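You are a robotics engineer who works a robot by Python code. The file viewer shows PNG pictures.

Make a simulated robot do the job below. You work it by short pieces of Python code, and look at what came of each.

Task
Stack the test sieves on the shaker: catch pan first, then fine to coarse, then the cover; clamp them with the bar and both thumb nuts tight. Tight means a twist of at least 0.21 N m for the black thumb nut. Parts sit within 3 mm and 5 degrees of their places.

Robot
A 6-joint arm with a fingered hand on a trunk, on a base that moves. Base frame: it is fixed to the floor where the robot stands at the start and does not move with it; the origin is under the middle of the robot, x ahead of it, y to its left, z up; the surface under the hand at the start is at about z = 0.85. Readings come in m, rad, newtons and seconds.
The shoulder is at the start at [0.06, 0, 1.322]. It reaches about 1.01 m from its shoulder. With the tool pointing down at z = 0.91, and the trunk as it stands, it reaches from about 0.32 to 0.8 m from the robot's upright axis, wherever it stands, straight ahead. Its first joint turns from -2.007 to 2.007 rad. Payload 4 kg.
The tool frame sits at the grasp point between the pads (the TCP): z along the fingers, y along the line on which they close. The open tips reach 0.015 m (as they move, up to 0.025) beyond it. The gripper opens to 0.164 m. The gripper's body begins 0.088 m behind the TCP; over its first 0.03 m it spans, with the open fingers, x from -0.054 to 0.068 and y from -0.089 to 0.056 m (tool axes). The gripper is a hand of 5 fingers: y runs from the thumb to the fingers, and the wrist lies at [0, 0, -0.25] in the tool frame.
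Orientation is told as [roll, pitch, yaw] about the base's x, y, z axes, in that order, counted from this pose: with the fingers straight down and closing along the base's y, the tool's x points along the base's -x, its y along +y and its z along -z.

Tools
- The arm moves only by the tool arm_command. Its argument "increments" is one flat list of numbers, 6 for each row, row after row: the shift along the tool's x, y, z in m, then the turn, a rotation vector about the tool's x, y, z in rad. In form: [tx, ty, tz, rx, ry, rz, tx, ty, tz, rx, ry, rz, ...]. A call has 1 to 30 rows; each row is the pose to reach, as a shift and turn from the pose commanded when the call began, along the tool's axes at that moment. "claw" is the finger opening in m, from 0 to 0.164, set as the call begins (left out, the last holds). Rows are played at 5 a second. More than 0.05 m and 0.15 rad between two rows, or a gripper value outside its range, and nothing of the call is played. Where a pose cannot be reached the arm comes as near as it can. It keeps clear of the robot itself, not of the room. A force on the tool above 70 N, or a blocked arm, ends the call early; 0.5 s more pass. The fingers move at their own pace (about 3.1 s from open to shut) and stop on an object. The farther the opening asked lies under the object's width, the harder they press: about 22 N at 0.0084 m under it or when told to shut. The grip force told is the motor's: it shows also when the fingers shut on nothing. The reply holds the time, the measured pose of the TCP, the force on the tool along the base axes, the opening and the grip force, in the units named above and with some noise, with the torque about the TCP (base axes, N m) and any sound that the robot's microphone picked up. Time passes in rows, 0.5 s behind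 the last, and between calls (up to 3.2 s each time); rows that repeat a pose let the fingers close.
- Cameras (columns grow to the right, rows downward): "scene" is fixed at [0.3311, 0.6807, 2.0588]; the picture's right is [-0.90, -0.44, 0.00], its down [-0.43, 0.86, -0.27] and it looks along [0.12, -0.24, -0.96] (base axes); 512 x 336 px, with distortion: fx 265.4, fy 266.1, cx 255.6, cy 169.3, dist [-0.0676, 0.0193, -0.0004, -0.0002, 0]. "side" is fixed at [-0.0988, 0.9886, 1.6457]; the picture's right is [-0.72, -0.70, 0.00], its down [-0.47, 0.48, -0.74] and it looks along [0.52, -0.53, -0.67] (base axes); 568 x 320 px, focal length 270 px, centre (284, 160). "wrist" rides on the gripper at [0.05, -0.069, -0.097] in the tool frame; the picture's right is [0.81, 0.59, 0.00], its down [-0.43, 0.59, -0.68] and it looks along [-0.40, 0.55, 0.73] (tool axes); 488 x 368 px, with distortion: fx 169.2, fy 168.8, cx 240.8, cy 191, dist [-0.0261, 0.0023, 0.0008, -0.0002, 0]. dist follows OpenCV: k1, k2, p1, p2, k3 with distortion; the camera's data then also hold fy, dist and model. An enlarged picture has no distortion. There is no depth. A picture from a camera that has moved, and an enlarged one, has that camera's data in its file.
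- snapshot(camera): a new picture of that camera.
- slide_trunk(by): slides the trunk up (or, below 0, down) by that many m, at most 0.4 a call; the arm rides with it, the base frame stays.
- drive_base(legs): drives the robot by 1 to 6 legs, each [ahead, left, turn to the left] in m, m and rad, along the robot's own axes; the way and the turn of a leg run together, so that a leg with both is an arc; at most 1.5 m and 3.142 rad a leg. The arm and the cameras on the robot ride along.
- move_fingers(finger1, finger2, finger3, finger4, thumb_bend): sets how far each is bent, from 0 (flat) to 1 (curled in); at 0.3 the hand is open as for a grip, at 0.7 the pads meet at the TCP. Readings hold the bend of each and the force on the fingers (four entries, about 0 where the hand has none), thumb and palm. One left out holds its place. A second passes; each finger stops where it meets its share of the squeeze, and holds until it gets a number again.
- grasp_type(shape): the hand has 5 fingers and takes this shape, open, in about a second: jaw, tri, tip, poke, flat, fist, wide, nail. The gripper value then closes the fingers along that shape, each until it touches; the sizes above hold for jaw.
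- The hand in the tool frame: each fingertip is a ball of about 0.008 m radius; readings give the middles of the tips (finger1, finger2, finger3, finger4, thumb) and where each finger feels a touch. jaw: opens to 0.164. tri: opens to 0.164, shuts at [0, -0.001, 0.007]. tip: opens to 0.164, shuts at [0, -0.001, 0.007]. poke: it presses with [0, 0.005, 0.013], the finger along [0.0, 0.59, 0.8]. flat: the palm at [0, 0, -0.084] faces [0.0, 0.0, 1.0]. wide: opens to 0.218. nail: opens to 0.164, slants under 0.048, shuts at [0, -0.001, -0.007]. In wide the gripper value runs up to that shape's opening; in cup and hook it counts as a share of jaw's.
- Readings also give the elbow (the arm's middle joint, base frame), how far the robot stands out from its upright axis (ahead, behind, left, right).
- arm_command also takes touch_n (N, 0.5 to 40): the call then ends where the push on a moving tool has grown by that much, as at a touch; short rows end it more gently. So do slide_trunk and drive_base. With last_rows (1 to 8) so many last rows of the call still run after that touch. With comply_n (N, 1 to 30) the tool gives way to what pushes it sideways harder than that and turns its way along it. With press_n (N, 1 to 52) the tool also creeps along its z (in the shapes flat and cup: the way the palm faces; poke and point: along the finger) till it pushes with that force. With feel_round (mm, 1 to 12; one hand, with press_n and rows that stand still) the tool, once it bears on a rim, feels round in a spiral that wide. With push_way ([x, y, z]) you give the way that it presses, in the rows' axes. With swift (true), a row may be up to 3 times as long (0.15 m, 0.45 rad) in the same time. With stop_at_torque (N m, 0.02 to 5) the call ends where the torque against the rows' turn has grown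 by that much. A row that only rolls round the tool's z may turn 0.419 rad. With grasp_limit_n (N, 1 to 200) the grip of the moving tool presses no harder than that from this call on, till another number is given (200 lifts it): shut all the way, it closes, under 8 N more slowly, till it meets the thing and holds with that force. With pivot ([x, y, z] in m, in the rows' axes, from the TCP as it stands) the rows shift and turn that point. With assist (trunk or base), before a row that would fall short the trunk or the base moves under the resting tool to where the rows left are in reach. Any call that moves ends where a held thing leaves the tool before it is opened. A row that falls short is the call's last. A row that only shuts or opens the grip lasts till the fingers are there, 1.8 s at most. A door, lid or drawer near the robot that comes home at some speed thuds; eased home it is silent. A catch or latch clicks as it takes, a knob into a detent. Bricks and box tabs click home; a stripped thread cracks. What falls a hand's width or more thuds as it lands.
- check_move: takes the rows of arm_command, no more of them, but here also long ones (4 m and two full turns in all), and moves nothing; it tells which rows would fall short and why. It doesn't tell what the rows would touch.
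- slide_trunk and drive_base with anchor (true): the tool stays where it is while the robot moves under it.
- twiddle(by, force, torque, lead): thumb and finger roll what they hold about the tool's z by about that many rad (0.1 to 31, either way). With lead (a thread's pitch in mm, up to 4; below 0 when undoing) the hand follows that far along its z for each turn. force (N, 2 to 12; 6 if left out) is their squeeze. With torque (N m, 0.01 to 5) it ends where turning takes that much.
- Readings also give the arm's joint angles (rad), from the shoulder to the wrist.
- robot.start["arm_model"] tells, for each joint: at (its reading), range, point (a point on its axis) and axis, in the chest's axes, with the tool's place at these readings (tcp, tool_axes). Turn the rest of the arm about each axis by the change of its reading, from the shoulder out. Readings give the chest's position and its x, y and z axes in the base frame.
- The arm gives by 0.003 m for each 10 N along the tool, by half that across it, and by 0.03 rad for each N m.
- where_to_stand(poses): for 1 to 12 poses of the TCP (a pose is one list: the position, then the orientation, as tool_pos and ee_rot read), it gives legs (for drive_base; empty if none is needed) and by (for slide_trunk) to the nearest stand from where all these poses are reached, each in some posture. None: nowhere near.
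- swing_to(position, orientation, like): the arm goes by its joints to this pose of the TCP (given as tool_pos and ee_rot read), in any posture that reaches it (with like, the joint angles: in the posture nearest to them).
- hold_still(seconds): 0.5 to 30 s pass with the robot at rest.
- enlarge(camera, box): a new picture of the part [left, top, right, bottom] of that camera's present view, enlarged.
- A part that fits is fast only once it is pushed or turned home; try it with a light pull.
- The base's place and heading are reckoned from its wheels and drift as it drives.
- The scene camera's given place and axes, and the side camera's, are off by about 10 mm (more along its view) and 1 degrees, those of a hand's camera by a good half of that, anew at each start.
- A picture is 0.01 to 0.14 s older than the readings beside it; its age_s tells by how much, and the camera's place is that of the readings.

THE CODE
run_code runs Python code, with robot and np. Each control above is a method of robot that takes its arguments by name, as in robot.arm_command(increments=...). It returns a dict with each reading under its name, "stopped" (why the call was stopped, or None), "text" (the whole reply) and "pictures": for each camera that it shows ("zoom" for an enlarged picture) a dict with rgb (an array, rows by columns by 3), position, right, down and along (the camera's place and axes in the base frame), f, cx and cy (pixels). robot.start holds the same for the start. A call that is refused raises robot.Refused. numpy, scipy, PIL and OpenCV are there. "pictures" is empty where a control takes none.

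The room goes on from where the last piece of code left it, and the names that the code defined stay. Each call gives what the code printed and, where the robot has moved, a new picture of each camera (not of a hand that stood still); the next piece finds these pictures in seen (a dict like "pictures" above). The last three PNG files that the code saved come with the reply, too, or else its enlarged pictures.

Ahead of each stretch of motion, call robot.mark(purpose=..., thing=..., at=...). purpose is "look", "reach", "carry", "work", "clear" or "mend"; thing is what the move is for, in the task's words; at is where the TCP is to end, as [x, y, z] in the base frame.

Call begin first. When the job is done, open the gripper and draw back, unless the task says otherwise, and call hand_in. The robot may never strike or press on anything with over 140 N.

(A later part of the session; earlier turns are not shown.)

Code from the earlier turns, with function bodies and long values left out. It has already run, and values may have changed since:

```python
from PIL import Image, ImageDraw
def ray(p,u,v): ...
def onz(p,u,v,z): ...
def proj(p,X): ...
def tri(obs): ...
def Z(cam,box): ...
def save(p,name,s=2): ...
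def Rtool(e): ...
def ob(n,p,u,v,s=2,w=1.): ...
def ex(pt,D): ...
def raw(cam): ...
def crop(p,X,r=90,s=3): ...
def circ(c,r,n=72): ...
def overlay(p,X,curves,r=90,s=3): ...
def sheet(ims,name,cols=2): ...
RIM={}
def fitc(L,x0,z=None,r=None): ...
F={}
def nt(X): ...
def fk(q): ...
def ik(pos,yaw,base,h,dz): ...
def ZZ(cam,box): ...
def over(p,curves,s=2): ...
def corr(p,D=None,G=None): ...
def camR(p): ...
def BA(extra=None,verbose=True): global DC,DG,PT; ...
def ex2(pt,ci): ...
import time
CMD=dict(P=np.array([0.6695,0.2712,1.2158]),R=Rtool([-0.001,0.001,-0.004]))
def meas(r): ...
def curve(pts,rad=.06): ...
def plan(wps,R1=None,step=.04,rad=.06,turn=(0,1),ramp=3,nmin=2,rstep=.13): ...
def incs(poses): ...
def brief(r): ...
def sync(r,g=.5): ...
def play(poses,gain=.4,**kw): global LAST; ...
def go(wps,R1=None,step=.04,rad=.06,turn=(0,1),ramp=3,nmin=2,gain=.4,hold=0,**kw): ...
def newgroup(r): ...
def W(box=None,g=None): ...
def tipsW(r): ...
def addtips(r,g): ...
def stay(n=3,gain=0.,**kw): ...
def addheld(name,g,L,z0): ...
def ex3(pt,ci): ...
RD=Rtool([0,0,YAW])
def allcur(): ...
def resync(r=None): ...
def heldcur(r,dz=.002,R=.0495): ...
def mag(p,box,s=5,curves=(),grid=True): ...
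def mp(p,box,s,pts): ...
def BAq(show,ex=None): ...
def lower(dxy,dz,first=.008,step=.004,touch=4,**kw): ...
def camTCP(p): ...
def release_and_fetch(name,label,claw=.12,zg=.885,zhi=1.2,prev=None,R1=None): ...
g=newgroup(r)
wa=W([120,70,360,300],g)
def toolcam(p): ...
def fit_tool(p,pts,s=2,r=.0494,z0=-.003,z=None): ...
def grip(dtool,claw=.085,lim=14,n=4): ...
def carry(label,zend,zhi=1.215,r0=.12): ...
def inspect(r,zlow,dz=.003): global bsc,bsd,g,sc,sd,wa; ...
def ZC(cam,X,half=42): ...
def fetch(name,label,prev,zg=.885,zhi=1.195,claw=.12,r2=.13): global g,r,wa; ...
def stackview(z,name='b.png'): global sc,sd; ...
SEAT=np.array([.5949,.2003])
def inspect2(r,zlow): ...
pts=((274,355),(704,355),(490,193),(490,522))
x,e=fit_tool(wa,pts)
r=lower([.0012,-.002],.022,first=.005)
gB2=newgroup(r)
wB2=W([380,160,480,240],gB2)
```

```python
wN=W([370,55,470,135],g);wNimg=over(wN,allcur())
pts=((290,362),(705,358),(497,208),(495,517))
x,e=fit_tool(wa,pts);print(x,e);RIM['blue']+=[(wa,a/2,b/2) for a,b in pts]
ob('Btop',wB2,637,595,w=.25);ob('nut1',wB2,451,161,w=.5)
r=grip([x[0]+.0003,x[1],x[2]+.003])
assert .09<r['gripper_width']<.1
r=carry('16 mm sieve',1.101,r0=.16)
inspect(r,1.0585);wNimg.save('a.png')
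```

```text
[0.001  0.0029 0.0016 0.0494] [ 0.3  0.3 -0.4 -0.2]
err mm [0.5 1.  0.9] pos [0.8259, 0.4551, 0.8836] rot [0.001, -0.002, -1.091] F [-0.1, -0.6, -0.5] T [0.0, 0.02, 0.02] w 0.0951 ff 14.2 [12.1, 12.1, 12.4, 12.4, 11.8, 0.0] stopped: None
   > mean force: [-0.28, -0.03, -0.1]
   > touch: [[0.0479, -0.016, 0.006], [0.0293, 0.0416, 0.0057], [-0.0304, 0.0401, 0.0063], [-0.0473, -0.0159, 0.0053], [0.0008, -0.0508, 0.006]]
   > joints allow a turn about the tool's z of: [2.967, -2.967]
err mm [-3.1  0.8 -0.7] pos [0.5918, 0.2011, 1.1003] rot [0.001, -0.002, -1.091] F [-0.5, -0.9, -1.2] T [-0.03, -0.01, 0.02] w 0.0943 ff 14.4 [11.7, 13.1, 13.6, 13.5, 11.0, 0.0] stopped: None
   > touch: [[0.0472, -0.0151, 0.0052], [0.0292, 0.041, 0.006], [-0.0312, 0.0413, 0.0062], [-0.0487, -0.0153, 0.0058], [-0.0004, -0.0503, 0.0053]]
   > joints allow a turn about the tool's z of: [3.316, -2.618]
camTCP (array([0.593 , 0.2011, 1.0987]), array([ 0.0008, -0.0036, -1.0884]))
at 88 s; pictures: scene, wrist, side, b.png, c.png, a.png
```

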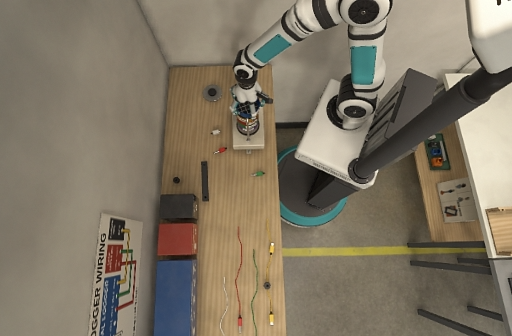

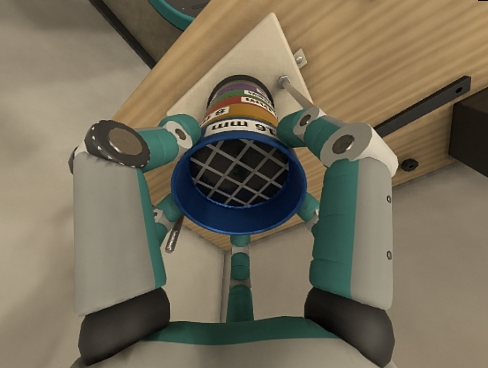

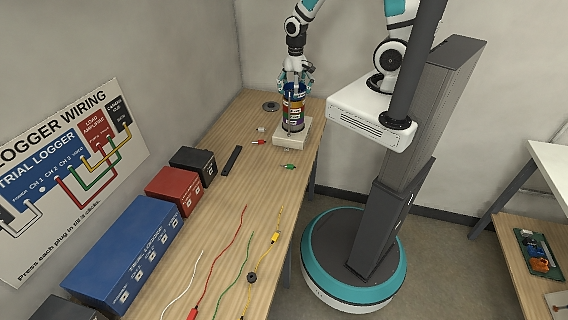

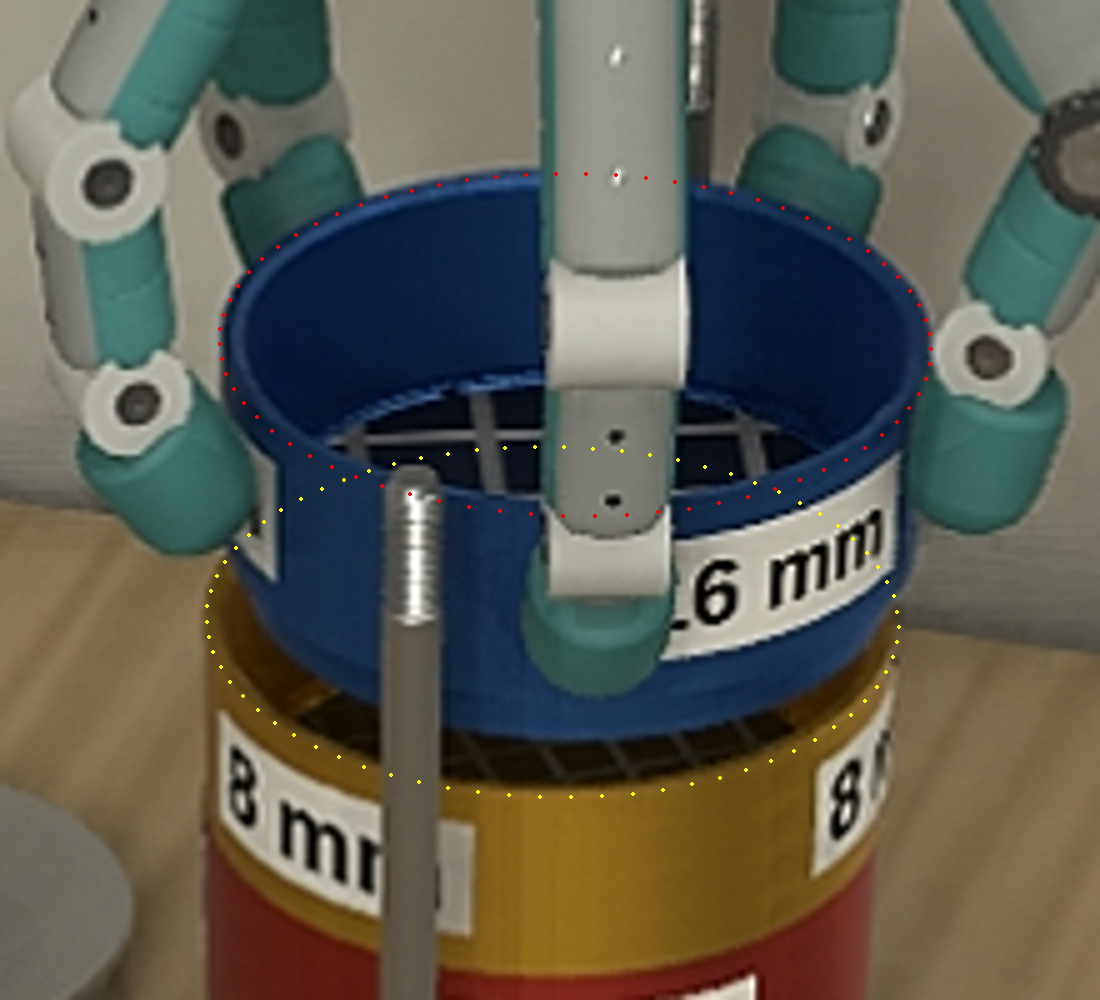

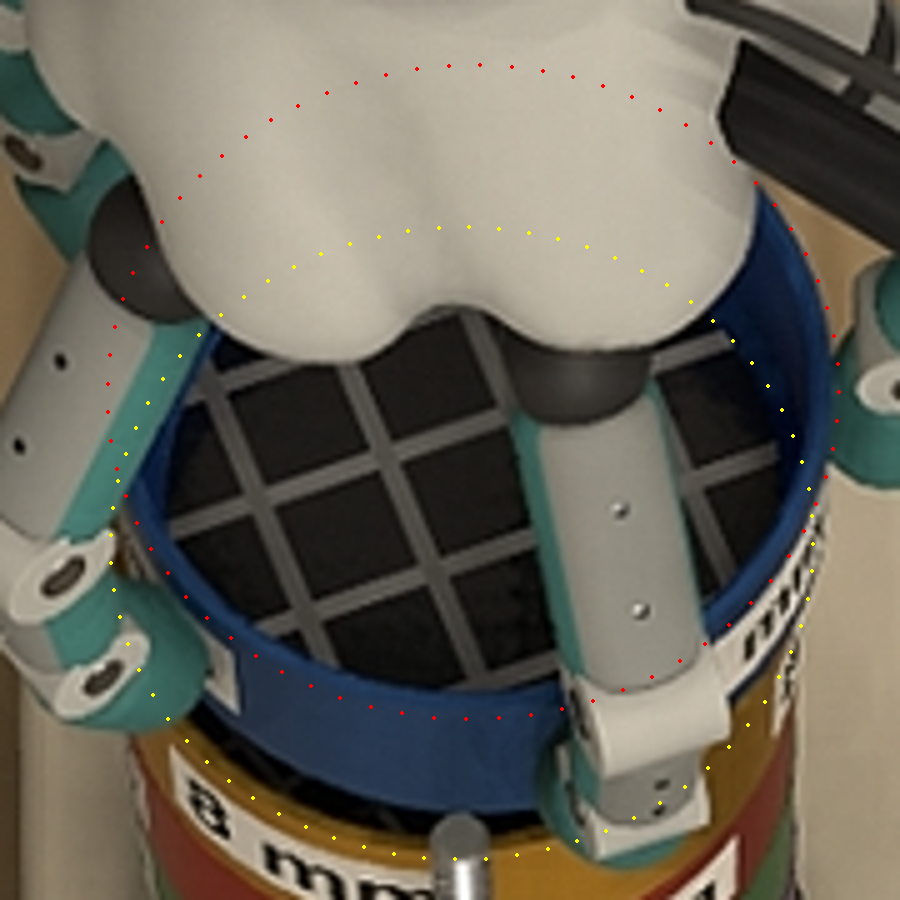

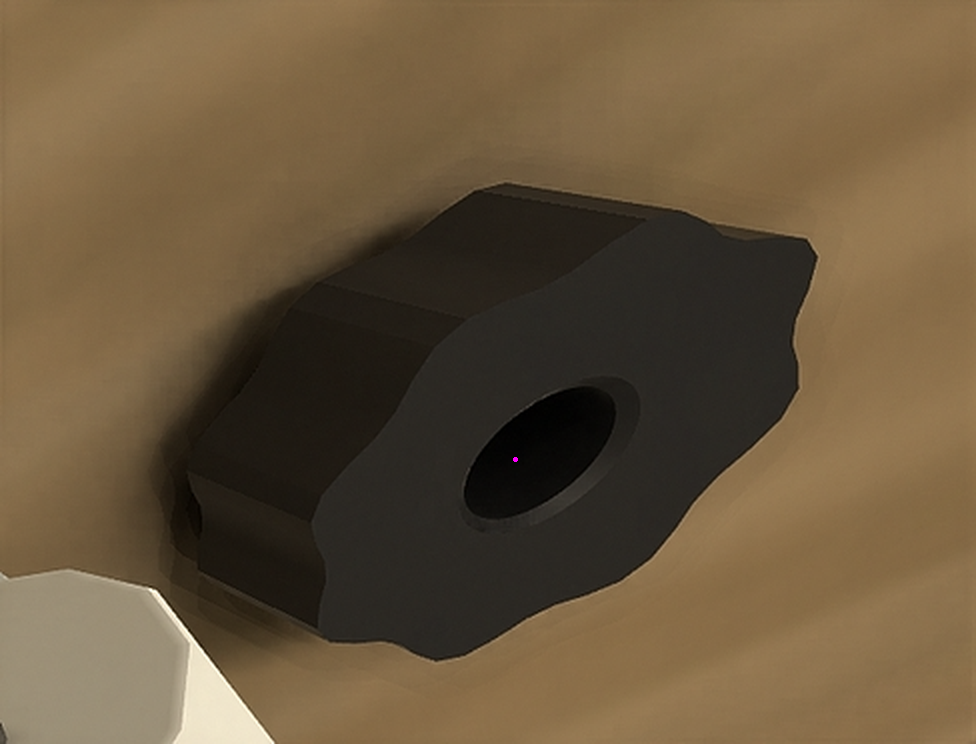

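```python
ob('nut1',wN,551,455,w=.3)
wA=W([135,200,215,270],g);over(wA,allcur()).save('a.png')
r=lower([.0021,0],.021,first=.005)
inspect2(r,1.0585)
```

```text
err mm [ 0.7 -0.9  2.8] pos [0.5965, 0.1997, 1.0825] rot [0.001, -0.004, -1.091] F [-0.5, -0.5, 0.6] T [-0.02, 0.01, -0.02] w 0.0943 ff 14.0 [12.6, 13.6, 14.2, 14.2, 11.1, 0.0] stopped: stopped in row 6: the force on the tool changed by as much as was asked; the commanded pose now lies on the row's line, as far along as the tool got
   > touch: [[0.0474, -0.015, 0.006], [0.0287, 0.0407, 0.0059], [-0.0313, 0.0415, 0.005], [-0.0486, -0.015, 0.0058], [0.0006, -0.0492, 0.006]]
   > joints allow a turn about the tool's z of: [3.316, -2.618]
   > stopped in row 6: the force on the tool changed by as much as was asked; the commanded pose now lies on the row's line, as far along as the tool got
at 90 s; pictures: scene, wrist, side, a.png, b.png
```

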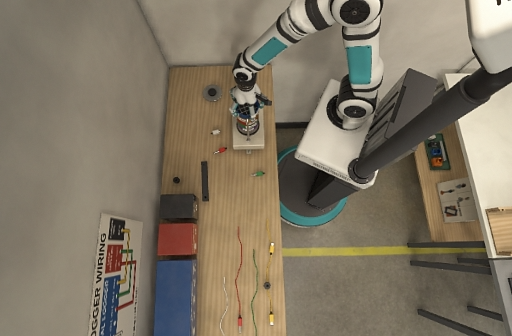

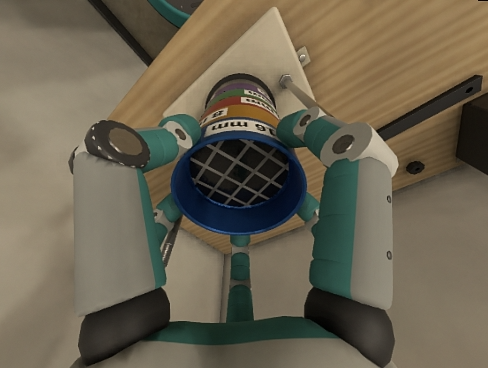

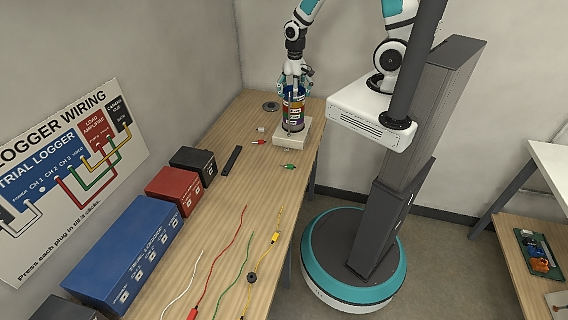

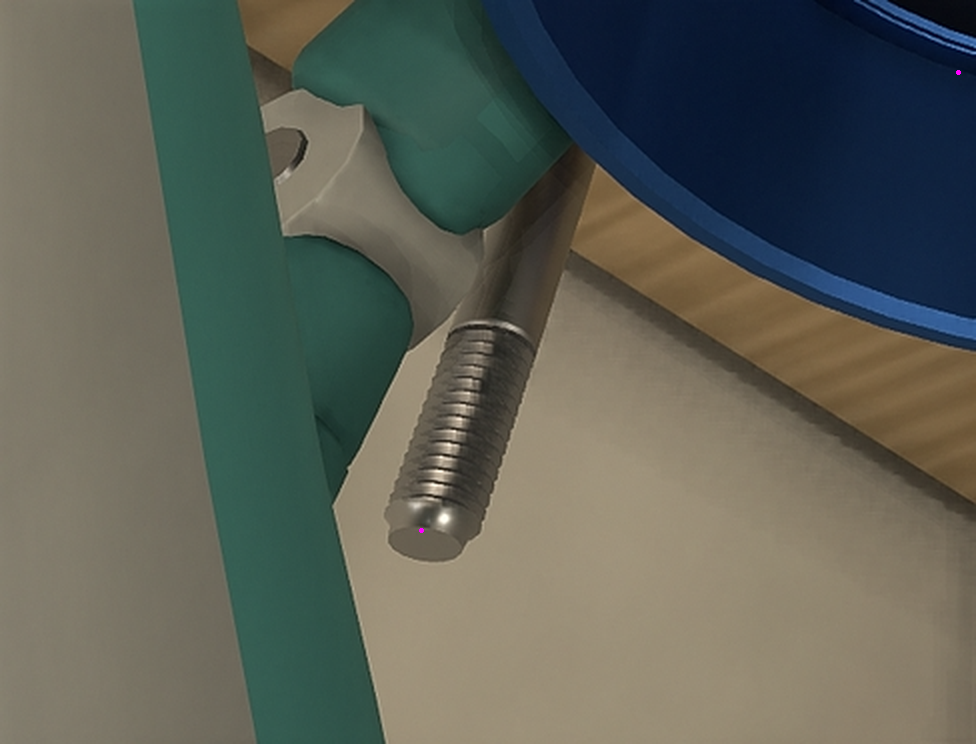

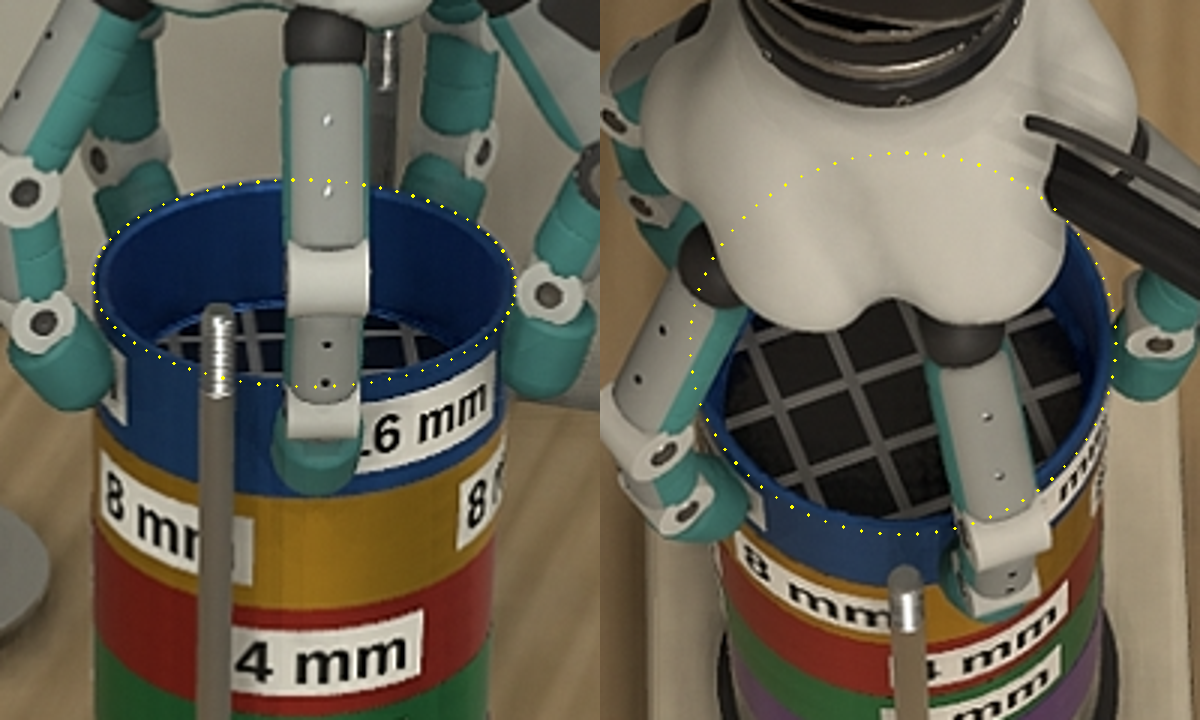

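```python
ob('Atop',wA,426,545,w=.3)
t0=time.time();BAq(('pan ','ring','A','B','knob','purple','red','green','yellow','blue','cover','nut','h'));print(time.time()-t0)
```

```text
{'scene': array([-0.0002, -0.0007,  0.0042, -0.0004,  0.0076,  0.0114]), 'side': array([-0.0033, -0.0044, -0.0093, -0.0115,  0.0057,  0.0081]), 'wrist': array([ 0.0011, -0.0043, -0.0005,  0.0068, -0.0043,  0.0065])} [-0.0003 -0.0001 -0.0004  0.0003  0.0001 -0.0002]
Abase [0.631  0.1322 0.9073] [[0.5, 0.1], [0.1, -0.7], [0.1, -0.2], [0.1, 0.5], [1.5, 0.1], [-0.2, 0.6]]
Atop [0.631  0.1322 1.1206] [[-0.4, 0.2], [0.3, -0.2], [0.3, -0.6], [-0.1, 0.4], [-0.4, -1.6]]
Bbase [0.5597 0.2701 0.9073] [[0.4, 0.2], [-0.2, -0.5], [-0.2, 0.9], [0.3, 0.5], [0.2, -0.6], [-1.3, -0.1]]
Btop [0.5595 0.2699 1.1207] [[-0.3, 0.2], [0.1, -0.0], [0.0, 0.0], [-0.2, -0.1]]
h1 [0.7026 0.4558 0.8597] [[-0.2, -0.2], [0.0, -0.1], [-0.1, -0.3], [0.2, 0.4], [0.0, 0.2], [0.4, 0.4]]
h2 [0.6235 0.5904 0.8596] [[0.1, -0.3], [0.3, 0.2], [0.2, 0.6], [0.8, 1.2], [-0.0, 0.5], [0.1, -0.2]]
knob [0.8519 0.0986 0.8662] [[0.1, -0.2], [-0.0, 0.4], [0.4, 1.9]]
nut1 [0.7818 0.5787 0.8679] [[0.4, 0.2], [0.6, 1.6], [1.3, 0.2], [0.1, 1.1], [-0.1, 0.2], [-0.7, 0.6]]
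nut2 [0.2105 0.8082 0.868 ] [[0.3, 0.3], [0.1, -0.0], [-1.5, 0.5]]
redtip [0.689  0.3857 0.8557] [[0.7, 0.2], [-0.1, 0.1], [-0.2, -0.0], [-0.0, 0.6], [-0.1, -0.1], [-0.3, 0.7]]
blue [0.8251 0.4528 0.8851 0.0501] [-0.1  0.5  0.1 -2.   0.1 -0.2  0.1  0.7  0.2  0.4  0.6 -0.2  0.1 -0.6 -0.4]
cover [0.8508 0.0995 0.858  0.0498] [-0.1  0.2 -0.3  0.   0.2 -0.   0.2  0.1  0.3 -0.4 -0.1]
green [0.8773 0.2843 0.8853 0.05  ] [-0.1  0.1 -0.5 -0.1 -0.2  0.1  0.1  0.   0.1  0.1  2.1 -0.  -0.4 -0.4 -0.1]
pan [ 0.6997 -0.0003  0.885   0.0499] [-0.  -0.4 -0.   0.  -0.3 -0.7 -1.3  0.2 -0.2 -0.1 -0.3]
purple [0.5497 0.4824 0.8852 0.05  ] [-0.5  0.6 -0.2  0.5  0.1  0.4  0.7  0.1  0.4  0.  -0.   0.1 -0.5 -0.1 -0.4  0.1 -0.4 -0.2]
red [0.4248 0.6003 0.8854 0.0499] [-0.3 -0.  -0.1  0.1 -0.   0.1  0.6 -0.1 -0.1  0.5 -0.5 -0.5]
ringi [0.5948 0.2014 0.908  0.047 ] [ 0.3 -0.2 -0.1 -1.1 -0.4  0.3 -0.3 -0.8 -0.4  0.1  0.8  0.3  0.6  0.3  0.4  0.  -0.2  0.3 -0.2]
ringo [0.5952 0.2011 0.9081 0.0548] [-0.5 -0.2  0.1  0.3  0.5  0.2 -0.1 -0.4  0.7 -0.  -0.4  0.1  0.1 -0.5  0.2 -0.1  0.   0.1]
yellow [0.3558 0.7467 0.8854 0.0501] [ 0.1 -0.  -0.1  0.2  0.1  0.5 -0.1 -0.5 -0.1 -0.1  0.2  0.1]
26.18584704399109
at 90 s; pictures: none, as the robot has not moved
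```

```python
P=CMD['P'].copy();c=np.array([.8512,.0992])
robot.mark(purpose='clear',thing='16 mm sieve',at=[P[0],P[1],1.16])
ps=[(P,CMD['R'])]*3+plan([[P[0],P[1],1.16]],step=.035,ramp=2)
r=play(ps,claw=.118)
robot.mark(purpose='reach',thing='cover',at=[*c,.873])
r=go([[*c,1.19],[*c,.892]],RD,step=.045,rad=.15,ramp=3.5,claw=.058)
print(r['fingertips'])
g=newgroup(r);wa=W([160,90,320,230],g);print(camTCP(wa))
over(wa,[(circ(F['cover'][:3],.0498),'red',1),(circ([*c,.867],.0195),'red',1)]).save('a.png')
stackview(1.0885)
sd=ZC('side',np.r_[c,.87],47);over(sd,[(tipsW(r),'red',2)]).save('c.png')
```

```text
err mm [-2.7  1.4  0.6] pos [0.5938, 0.2011, 1.1606] rot [0.003, -0.004, -1.091] F [0.1, -0.1, -0.8] T [0.02, -0.01, 0.0] w 0.116 ff 0.1 [0.0, 0.0, 0.0, 0.0, 0.1, 0.0] stopped: None
   > joints allow a turn about the tool's z of: [3.316, -2.618]
err mm [-0.6  0.4 -0.7] pos [0.8506, 0.0996, 0.8913] rot [0.001, -0.004, -1.091] F [0.3, 0.3, -0.4] T [-0.07, 0.01, 0.0] w 0.0578 ff 0.2 [0.0, 0.1, 0.0, 0.0, 0.0, 0.0] stopped: None
   > joints allow a turn about the tool's z of: [3.491, -2.443]
[[0.0354, -0.0108, 0.0062], [0.0224, 0.0303, 0.0069], [-0.0213, 0.0287, 0.0073], [-0.0348, -0.0125, 0.0053], [0.0001, -0.0371, 0.007]]
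(array([0.8511, 0.1008, 0.8915]), array([ 0.0022, -0.0024, -1.0884]))
at 96 s; pictures: scene, wrist, side, a.png, b.png, c.png
```

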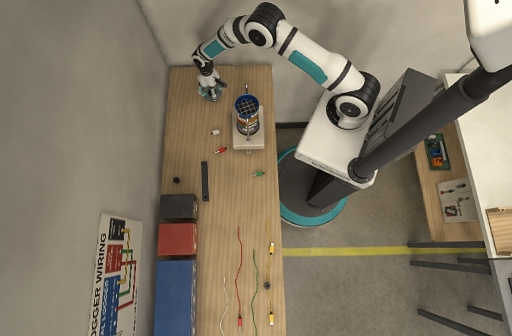

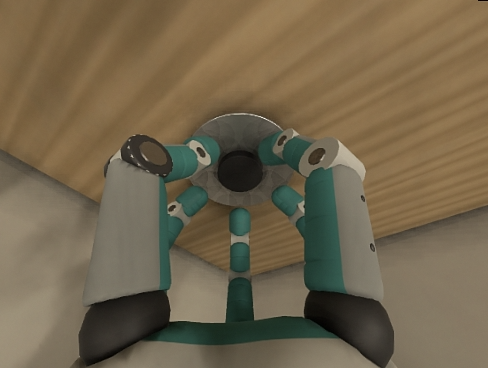

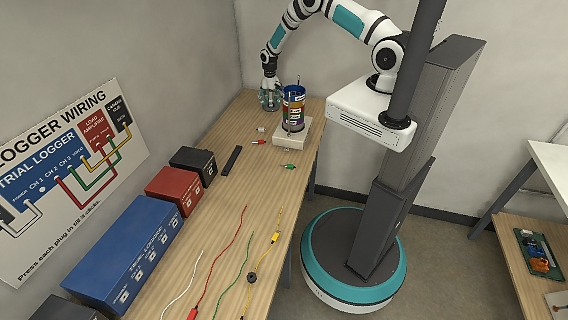

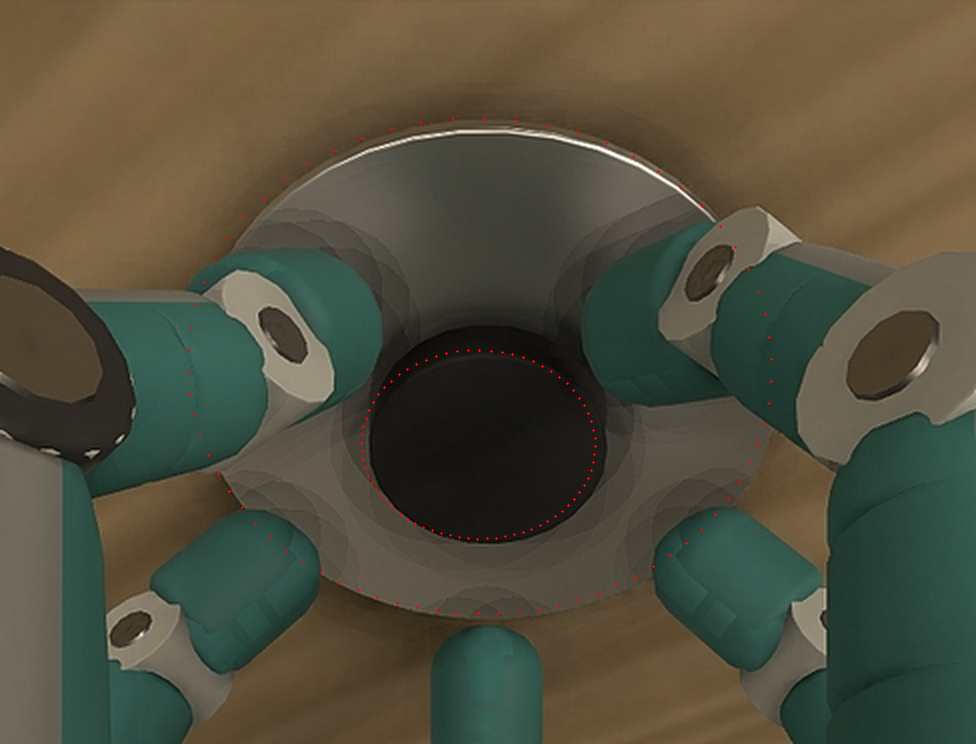

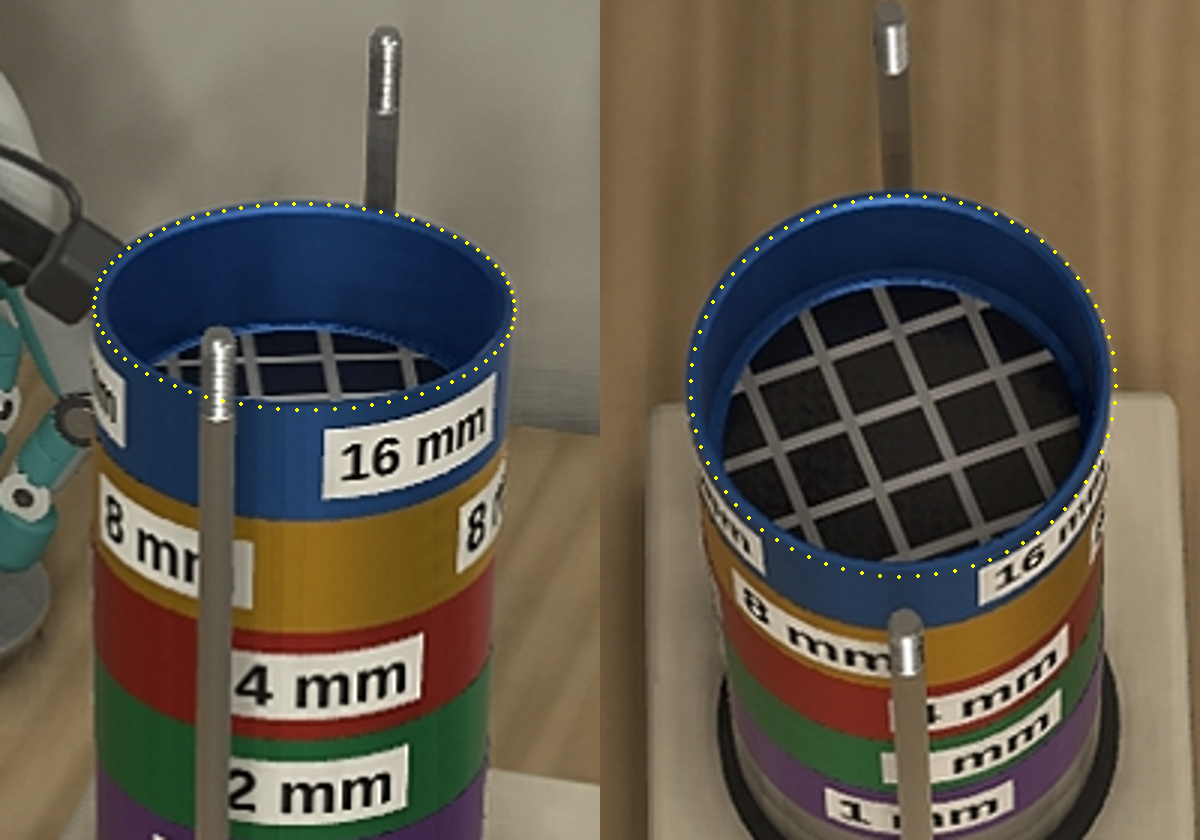

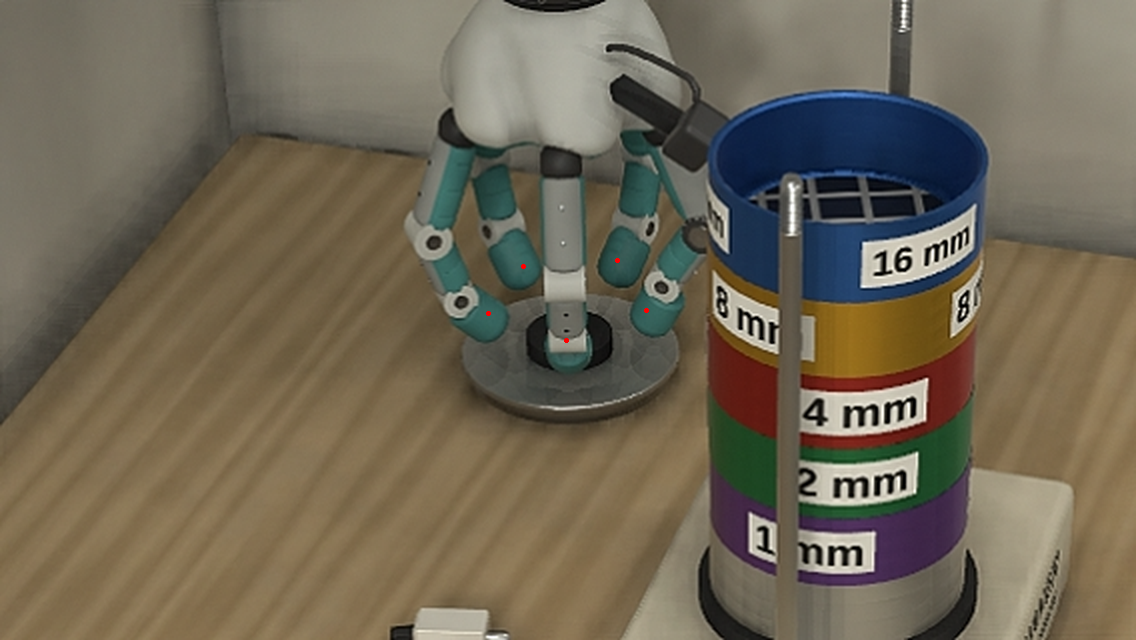

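```python
x,e=fit_tool(wa,((370,447),(606,447),(488,357),(488,544)),r=.02,z0=.024);print(x,e)
x2,e=fit_tool(wa,((490,132),(490,619),(222,475),(762,460),(330,165),(650,165)),r=.05,z0=.033);print(x2,e)
d=CMD['R']@np.array([x[0],x[1],0])
r=lower(d[:2],.024,first=.010,step=.003,touch=2.5)
print(r['fingertips'])
r=play([(CMD['P'],CMD['R'])]*4,0.,claw=.025,grasp_limit_n=10)
print(r['fingertips'])
g=newgroup(r);wa=W([160,90,320,230],g);save(wa,'a.png')
sd=ZC('side',np.r_[c,.87],47);mag(sd,(200,90,370,230),6).save('c.png')
```

```text
[-0.0017  0.0024  0.0266  0.02  ] [ 0.2  0.2 -0.2 -0.1]
[-0.0006  0.001   0.0334  0.05  ] [-0.7 -0.2  0.2  0.1  0.2  0.4]
err mm [0.1 1.3 9.7] pos [0.854, 0.1002, 0.8774] rot [0.001, -0.002, -1.091] F [-0.2, -0.1, 0.0] T [0.04, 0.02, -0.03] w 0.058 ff 0.1 [0.9, 0.0, 0.0, 0.0, 0.1, 0.0] stopped: stopped in row 6: the force on the tool changed by as much as was asked; the commanded pose now lies on the row's line, as far along as the tool got
   > touch: [[0.0336, -0.0118, 0.0161], -, -, -, -]
   > joints allow a turn about the tool's z of: [3.491, -2.443]
   > stopped in row 6: the force on the tool changed by as much as was asked; the commanded pose now lies on the row's line, as far along as the tool got
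[[0.0354, -0.0108, 0.0062], [0.0224, 0.0303, 0.0069], [-0.022, 0.0298, 0.007], [-0.0348, -0.0125, 0.0053], [0.0001, -0.0371, 0.007]]
err mm [-0.2  0.  -0.5] pos [0.8538, 0.1002, 0.8769] rot [0.001, -0.004, -1.091] F [-0.3, -0.3, 0.2] T [0.0, -0.01, 0.0] w 0.0406 ff 10.5 [6.8, 5.2, 6.3, 5.6, 6.6, 0.0] stopped: None
   > mean force: [0.06, 0.03, 0.76]
   > touch: [[0.0189, -0.0043, 0.0059], [0.0108, 0.0156, 0.0044], [-0.0109, 0.0155, 0.0058], [-0.0183, -0.0067, 0.0049], [-0.0003, -0.0197, 0.0053]]
   > joints allow a turn about the tool's z of: [3.491, -2.443]
[[0.0241, -0.0077, 0.0049], [0.0142, 0.0188, 0.0045], [-0.0141, 0.0193, 0.0054], [-0.0239, -0.0076, 0.0045], [0.0, -0.0262, 0.0048]]
at 99 s; pictures: scene, wrist, side, a.png, c.png
```

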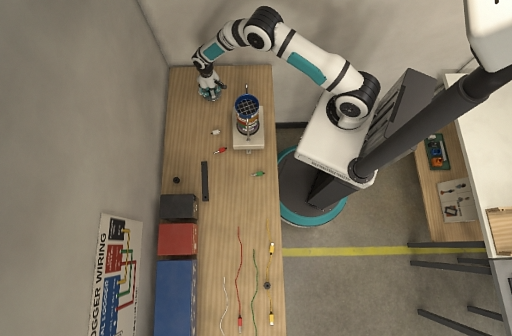

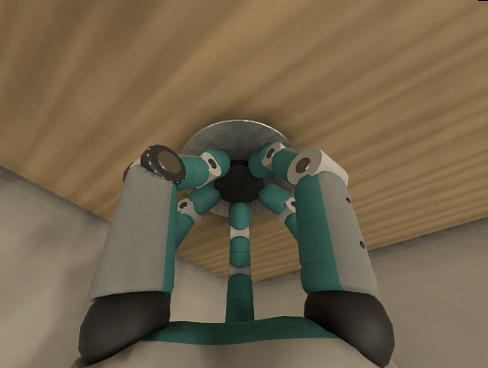

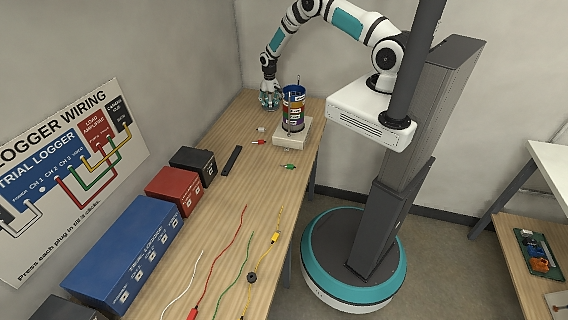

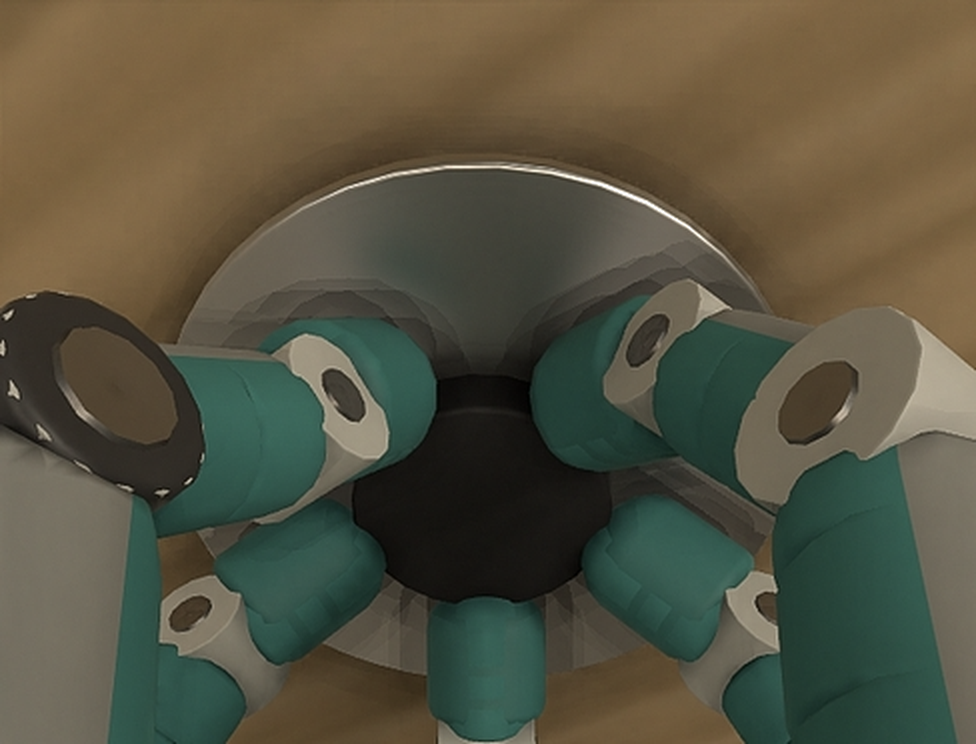

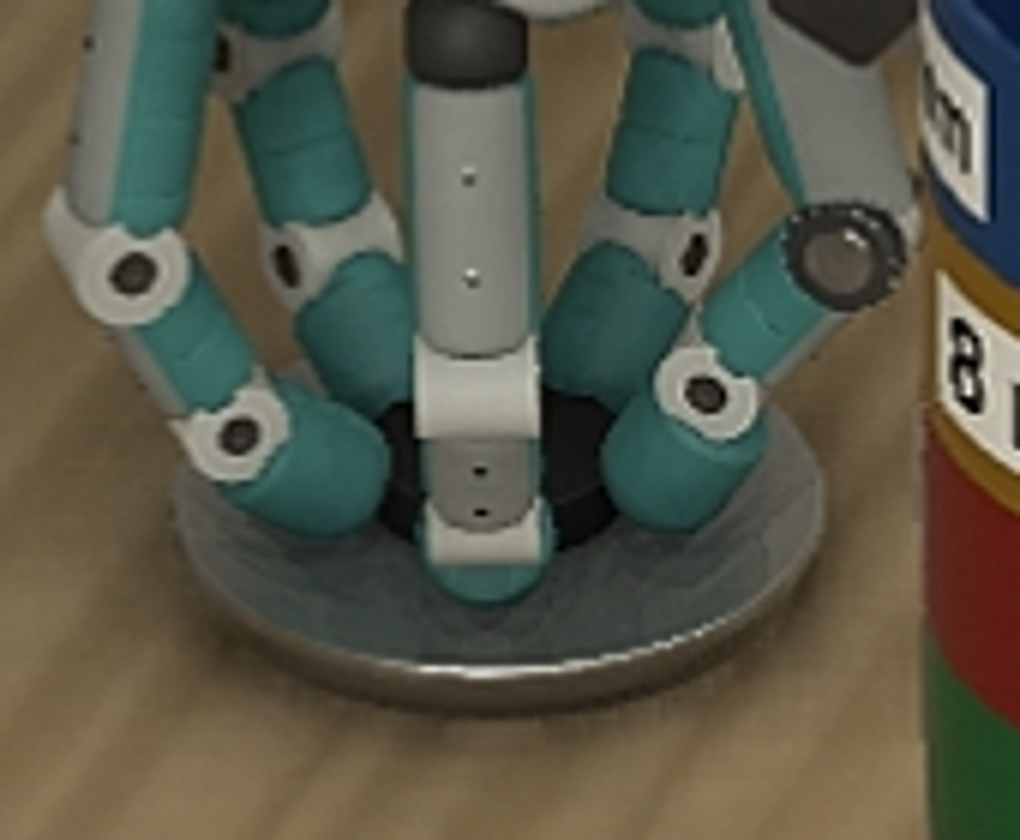

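```python
print(fit_tool(wa,((352,500),(611,505),(480,411),(480,603)),r=.02,z0=.008))
print(fit_tool(wa,((490,167),(181,340),(773,315),(400,671),(560,671),(300,203),(680,213)),r=.05,z0=.018))
q=toolcam(wa);print(fitc([(q,x/2,y/2) for x,y in ((352,500),(611,505),(480,411),(480,603))],np.array([0,0,.008,.02]),z=.007))
wz=W([205,150,275,215],g)
im=np.asarray(wz['rgb']).astype(float);Image.fromarray((255*(im/255)**.5).astype(np.uint8)).resize((976,744)).save('a.png')
```

```text
(array([-0.002 ,  0.0011,  0.0104,  0.02  ]), array([ 0.3,  0.3, -0.3, -0.2]))
(array([-0.0005, -0.0004,  0.0164,  0.05  ]), array([-0.6, -0.4, -0.2,  0.3, -0.3,  0.5,  0.5]))
(array([-0.0002, -0.0012,  0.008 ,  0.0194]), array([ 0.3,  0.3, -0.3, -0.2]))
at 99 s; pictures: a.png
```

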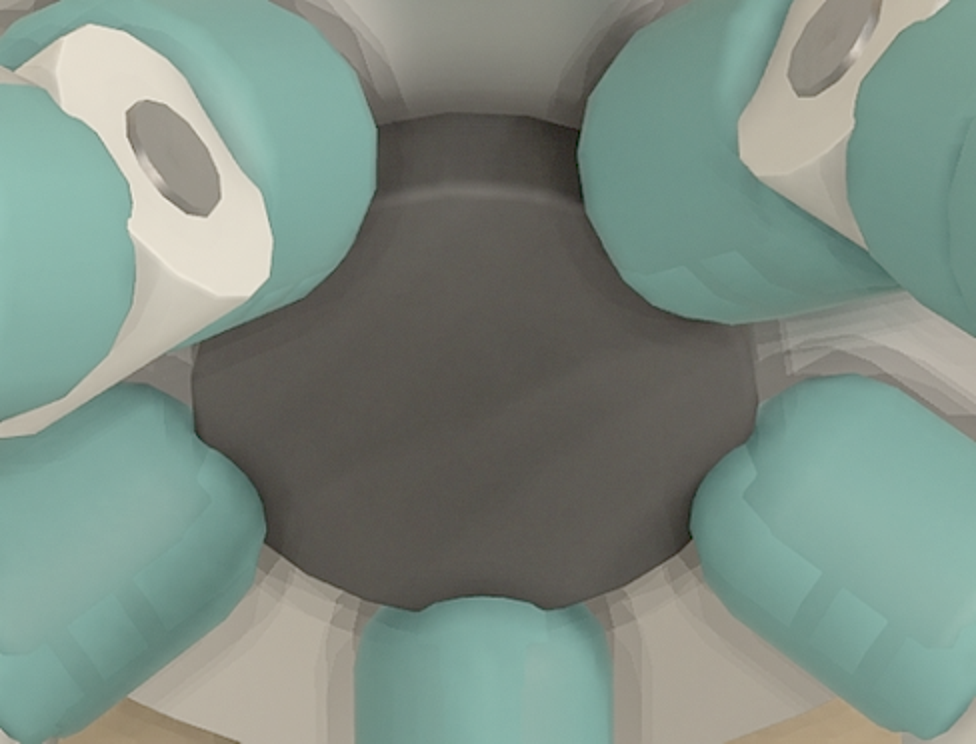

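```python
robot.mark(purpose='carry',thing='cover',at=[*SEAT,1.108])
P=CMD['P'].copy()
r=go([P+[0,0,.03]],step=.012,ramp=2)
print(r['fingertips'])
g=newgroup(r);wa2=W([160,90,320,230],g);save(wa2,'a.png')
sd=ZC('side',np.r_[c,.89],47);mag(sd,(200,90,370,230),6).save('c.png')
```

```text
err mm [-0.2 -0.8  1.2] pos [0.8538, 0.0994, 0.9086] rot [0.001, -0.004, -1.091] F [0.5, 0.8, -0.8] T [-0.03, -0.01, 0.0] w 0.0404 ff 9.6 [6.8, 5.1, 6.1, 5.7, 6.6, 0.1] stopped: None
   > touch: [[0.0189, -0.0057, 0.006], [0.0114, 0.0145, 0.0039], [-0.0118, 0.0148, 0.0066], [-0.0181, -0.0073, 0.0046], [-0.0009, -0.0198, 0.0054]]
   > joints allow a turn about the tool's z of: [3.491, -2.443]
[[0.0241, -0.0077, 0.0049], [0.0142, 0.0188, 0.0045], [-0.0141, 0.0193, 0.0054], [-0.0239, -0.0076, 0.0045], [0.0, -0.0262, 0.0048]]
at 100 s; pictures: scene, wrist, side, a.png, c.png
```

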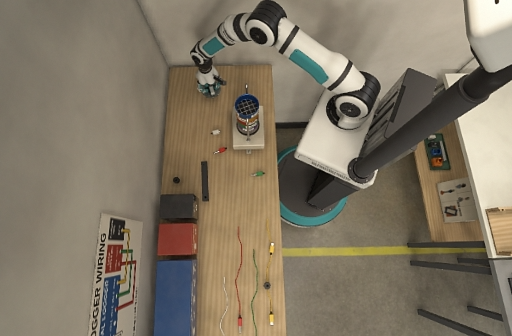

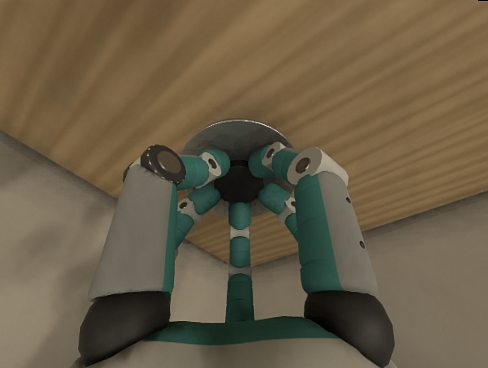

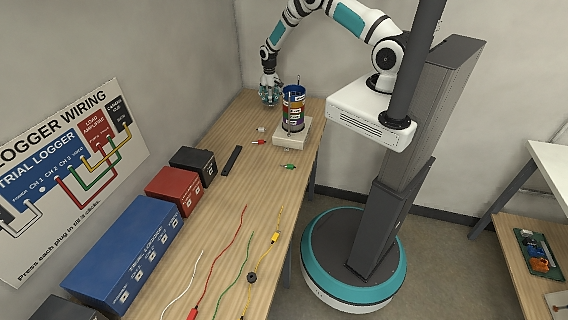

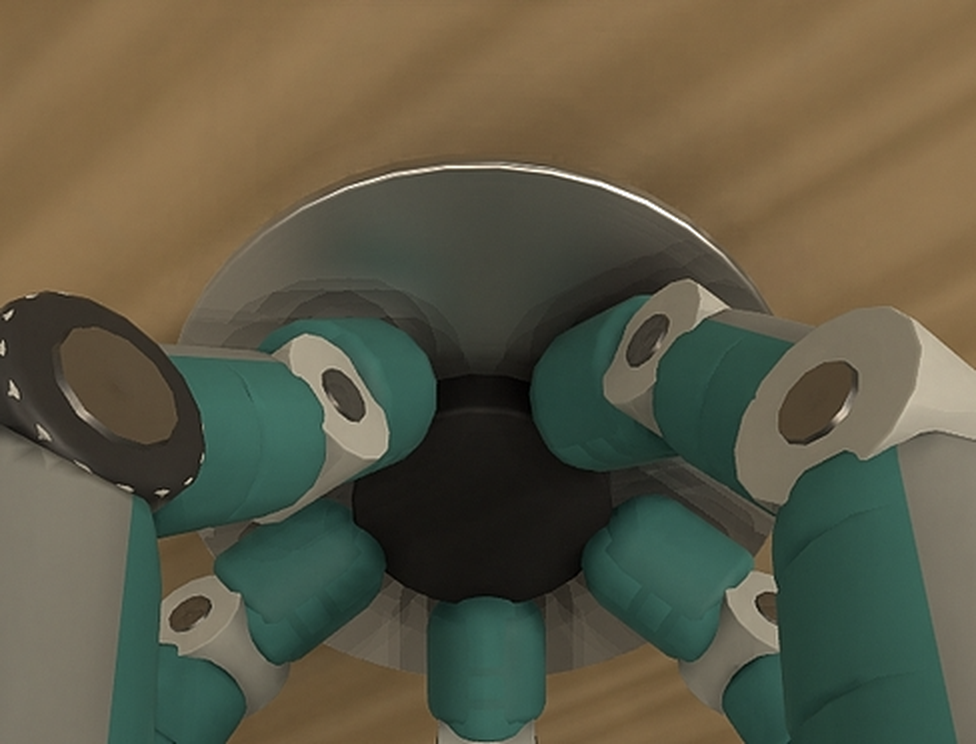

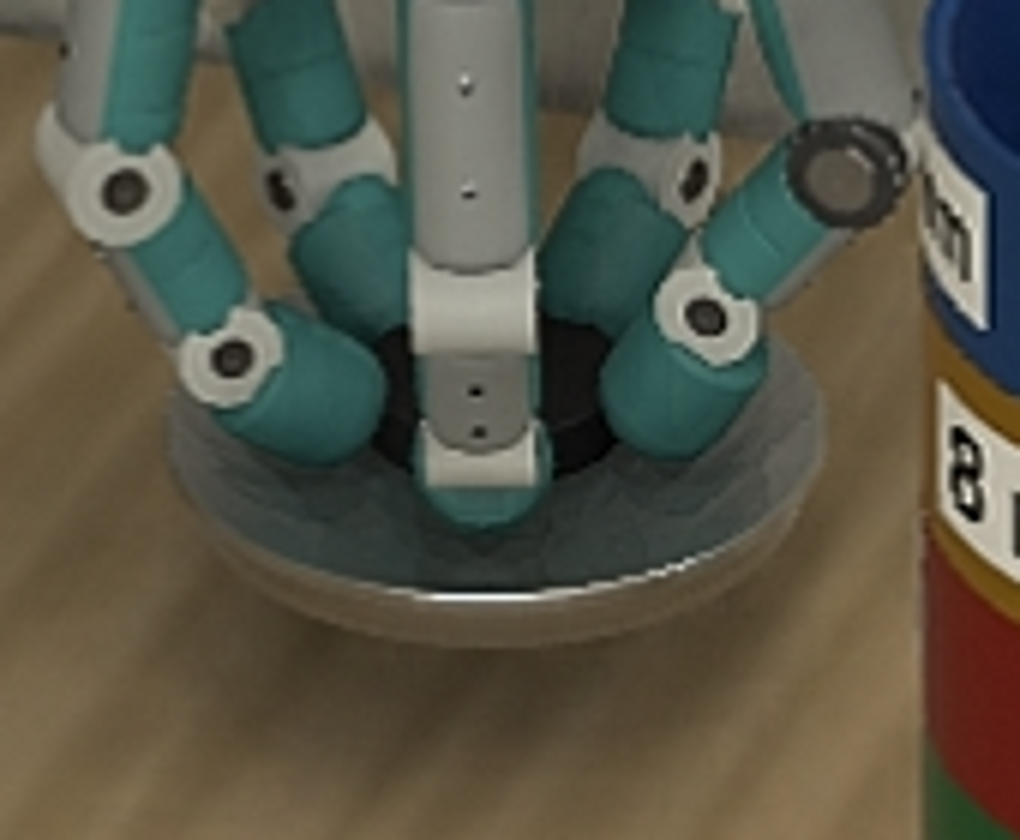

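```python
P=CMD['P'].copy()
r=go([[P[0],P[1],1.195],[*(SEAT+[.001,0]),1.195],[*(SEAT+[.001,0]),1.124]],RD,rad=[.13,.04],step=.04,ramp=3.5)
inspect(r,1.0885,dz=-.0164)
```

```text
err mm [-0.6 -1.1 -0.9] pos [0.5953, 0.1992, 1.1231] rot [-0.002, 0.002, -1.09] F [0.4, -1.0, -0.8] T [-0.02, 0.01, 0.01] w 0.041 ff 10.1 [6.7, 4.3, 4.7, 5.9, 7.6, 0.0] stopped: None
   > touch: [[0.0177, -0.0061, 0.0052], [0.0105, 0.015, 0.0044], [-0.012, 0.0152, 0.0058], [-0.0182, -0.0074, 0.0067], [0.0005, -0.0195, 0.006]]
   > joints allow a turn about the tool's z of: [3.316, -2.618]
camTCP (array([0.5959, 0.1983, 1.1221]), array([-0.0028,  0.002 , -1.087 ]))
at 104 s; pictures: scene, wrist, side, a.png, b.png, c.png
```

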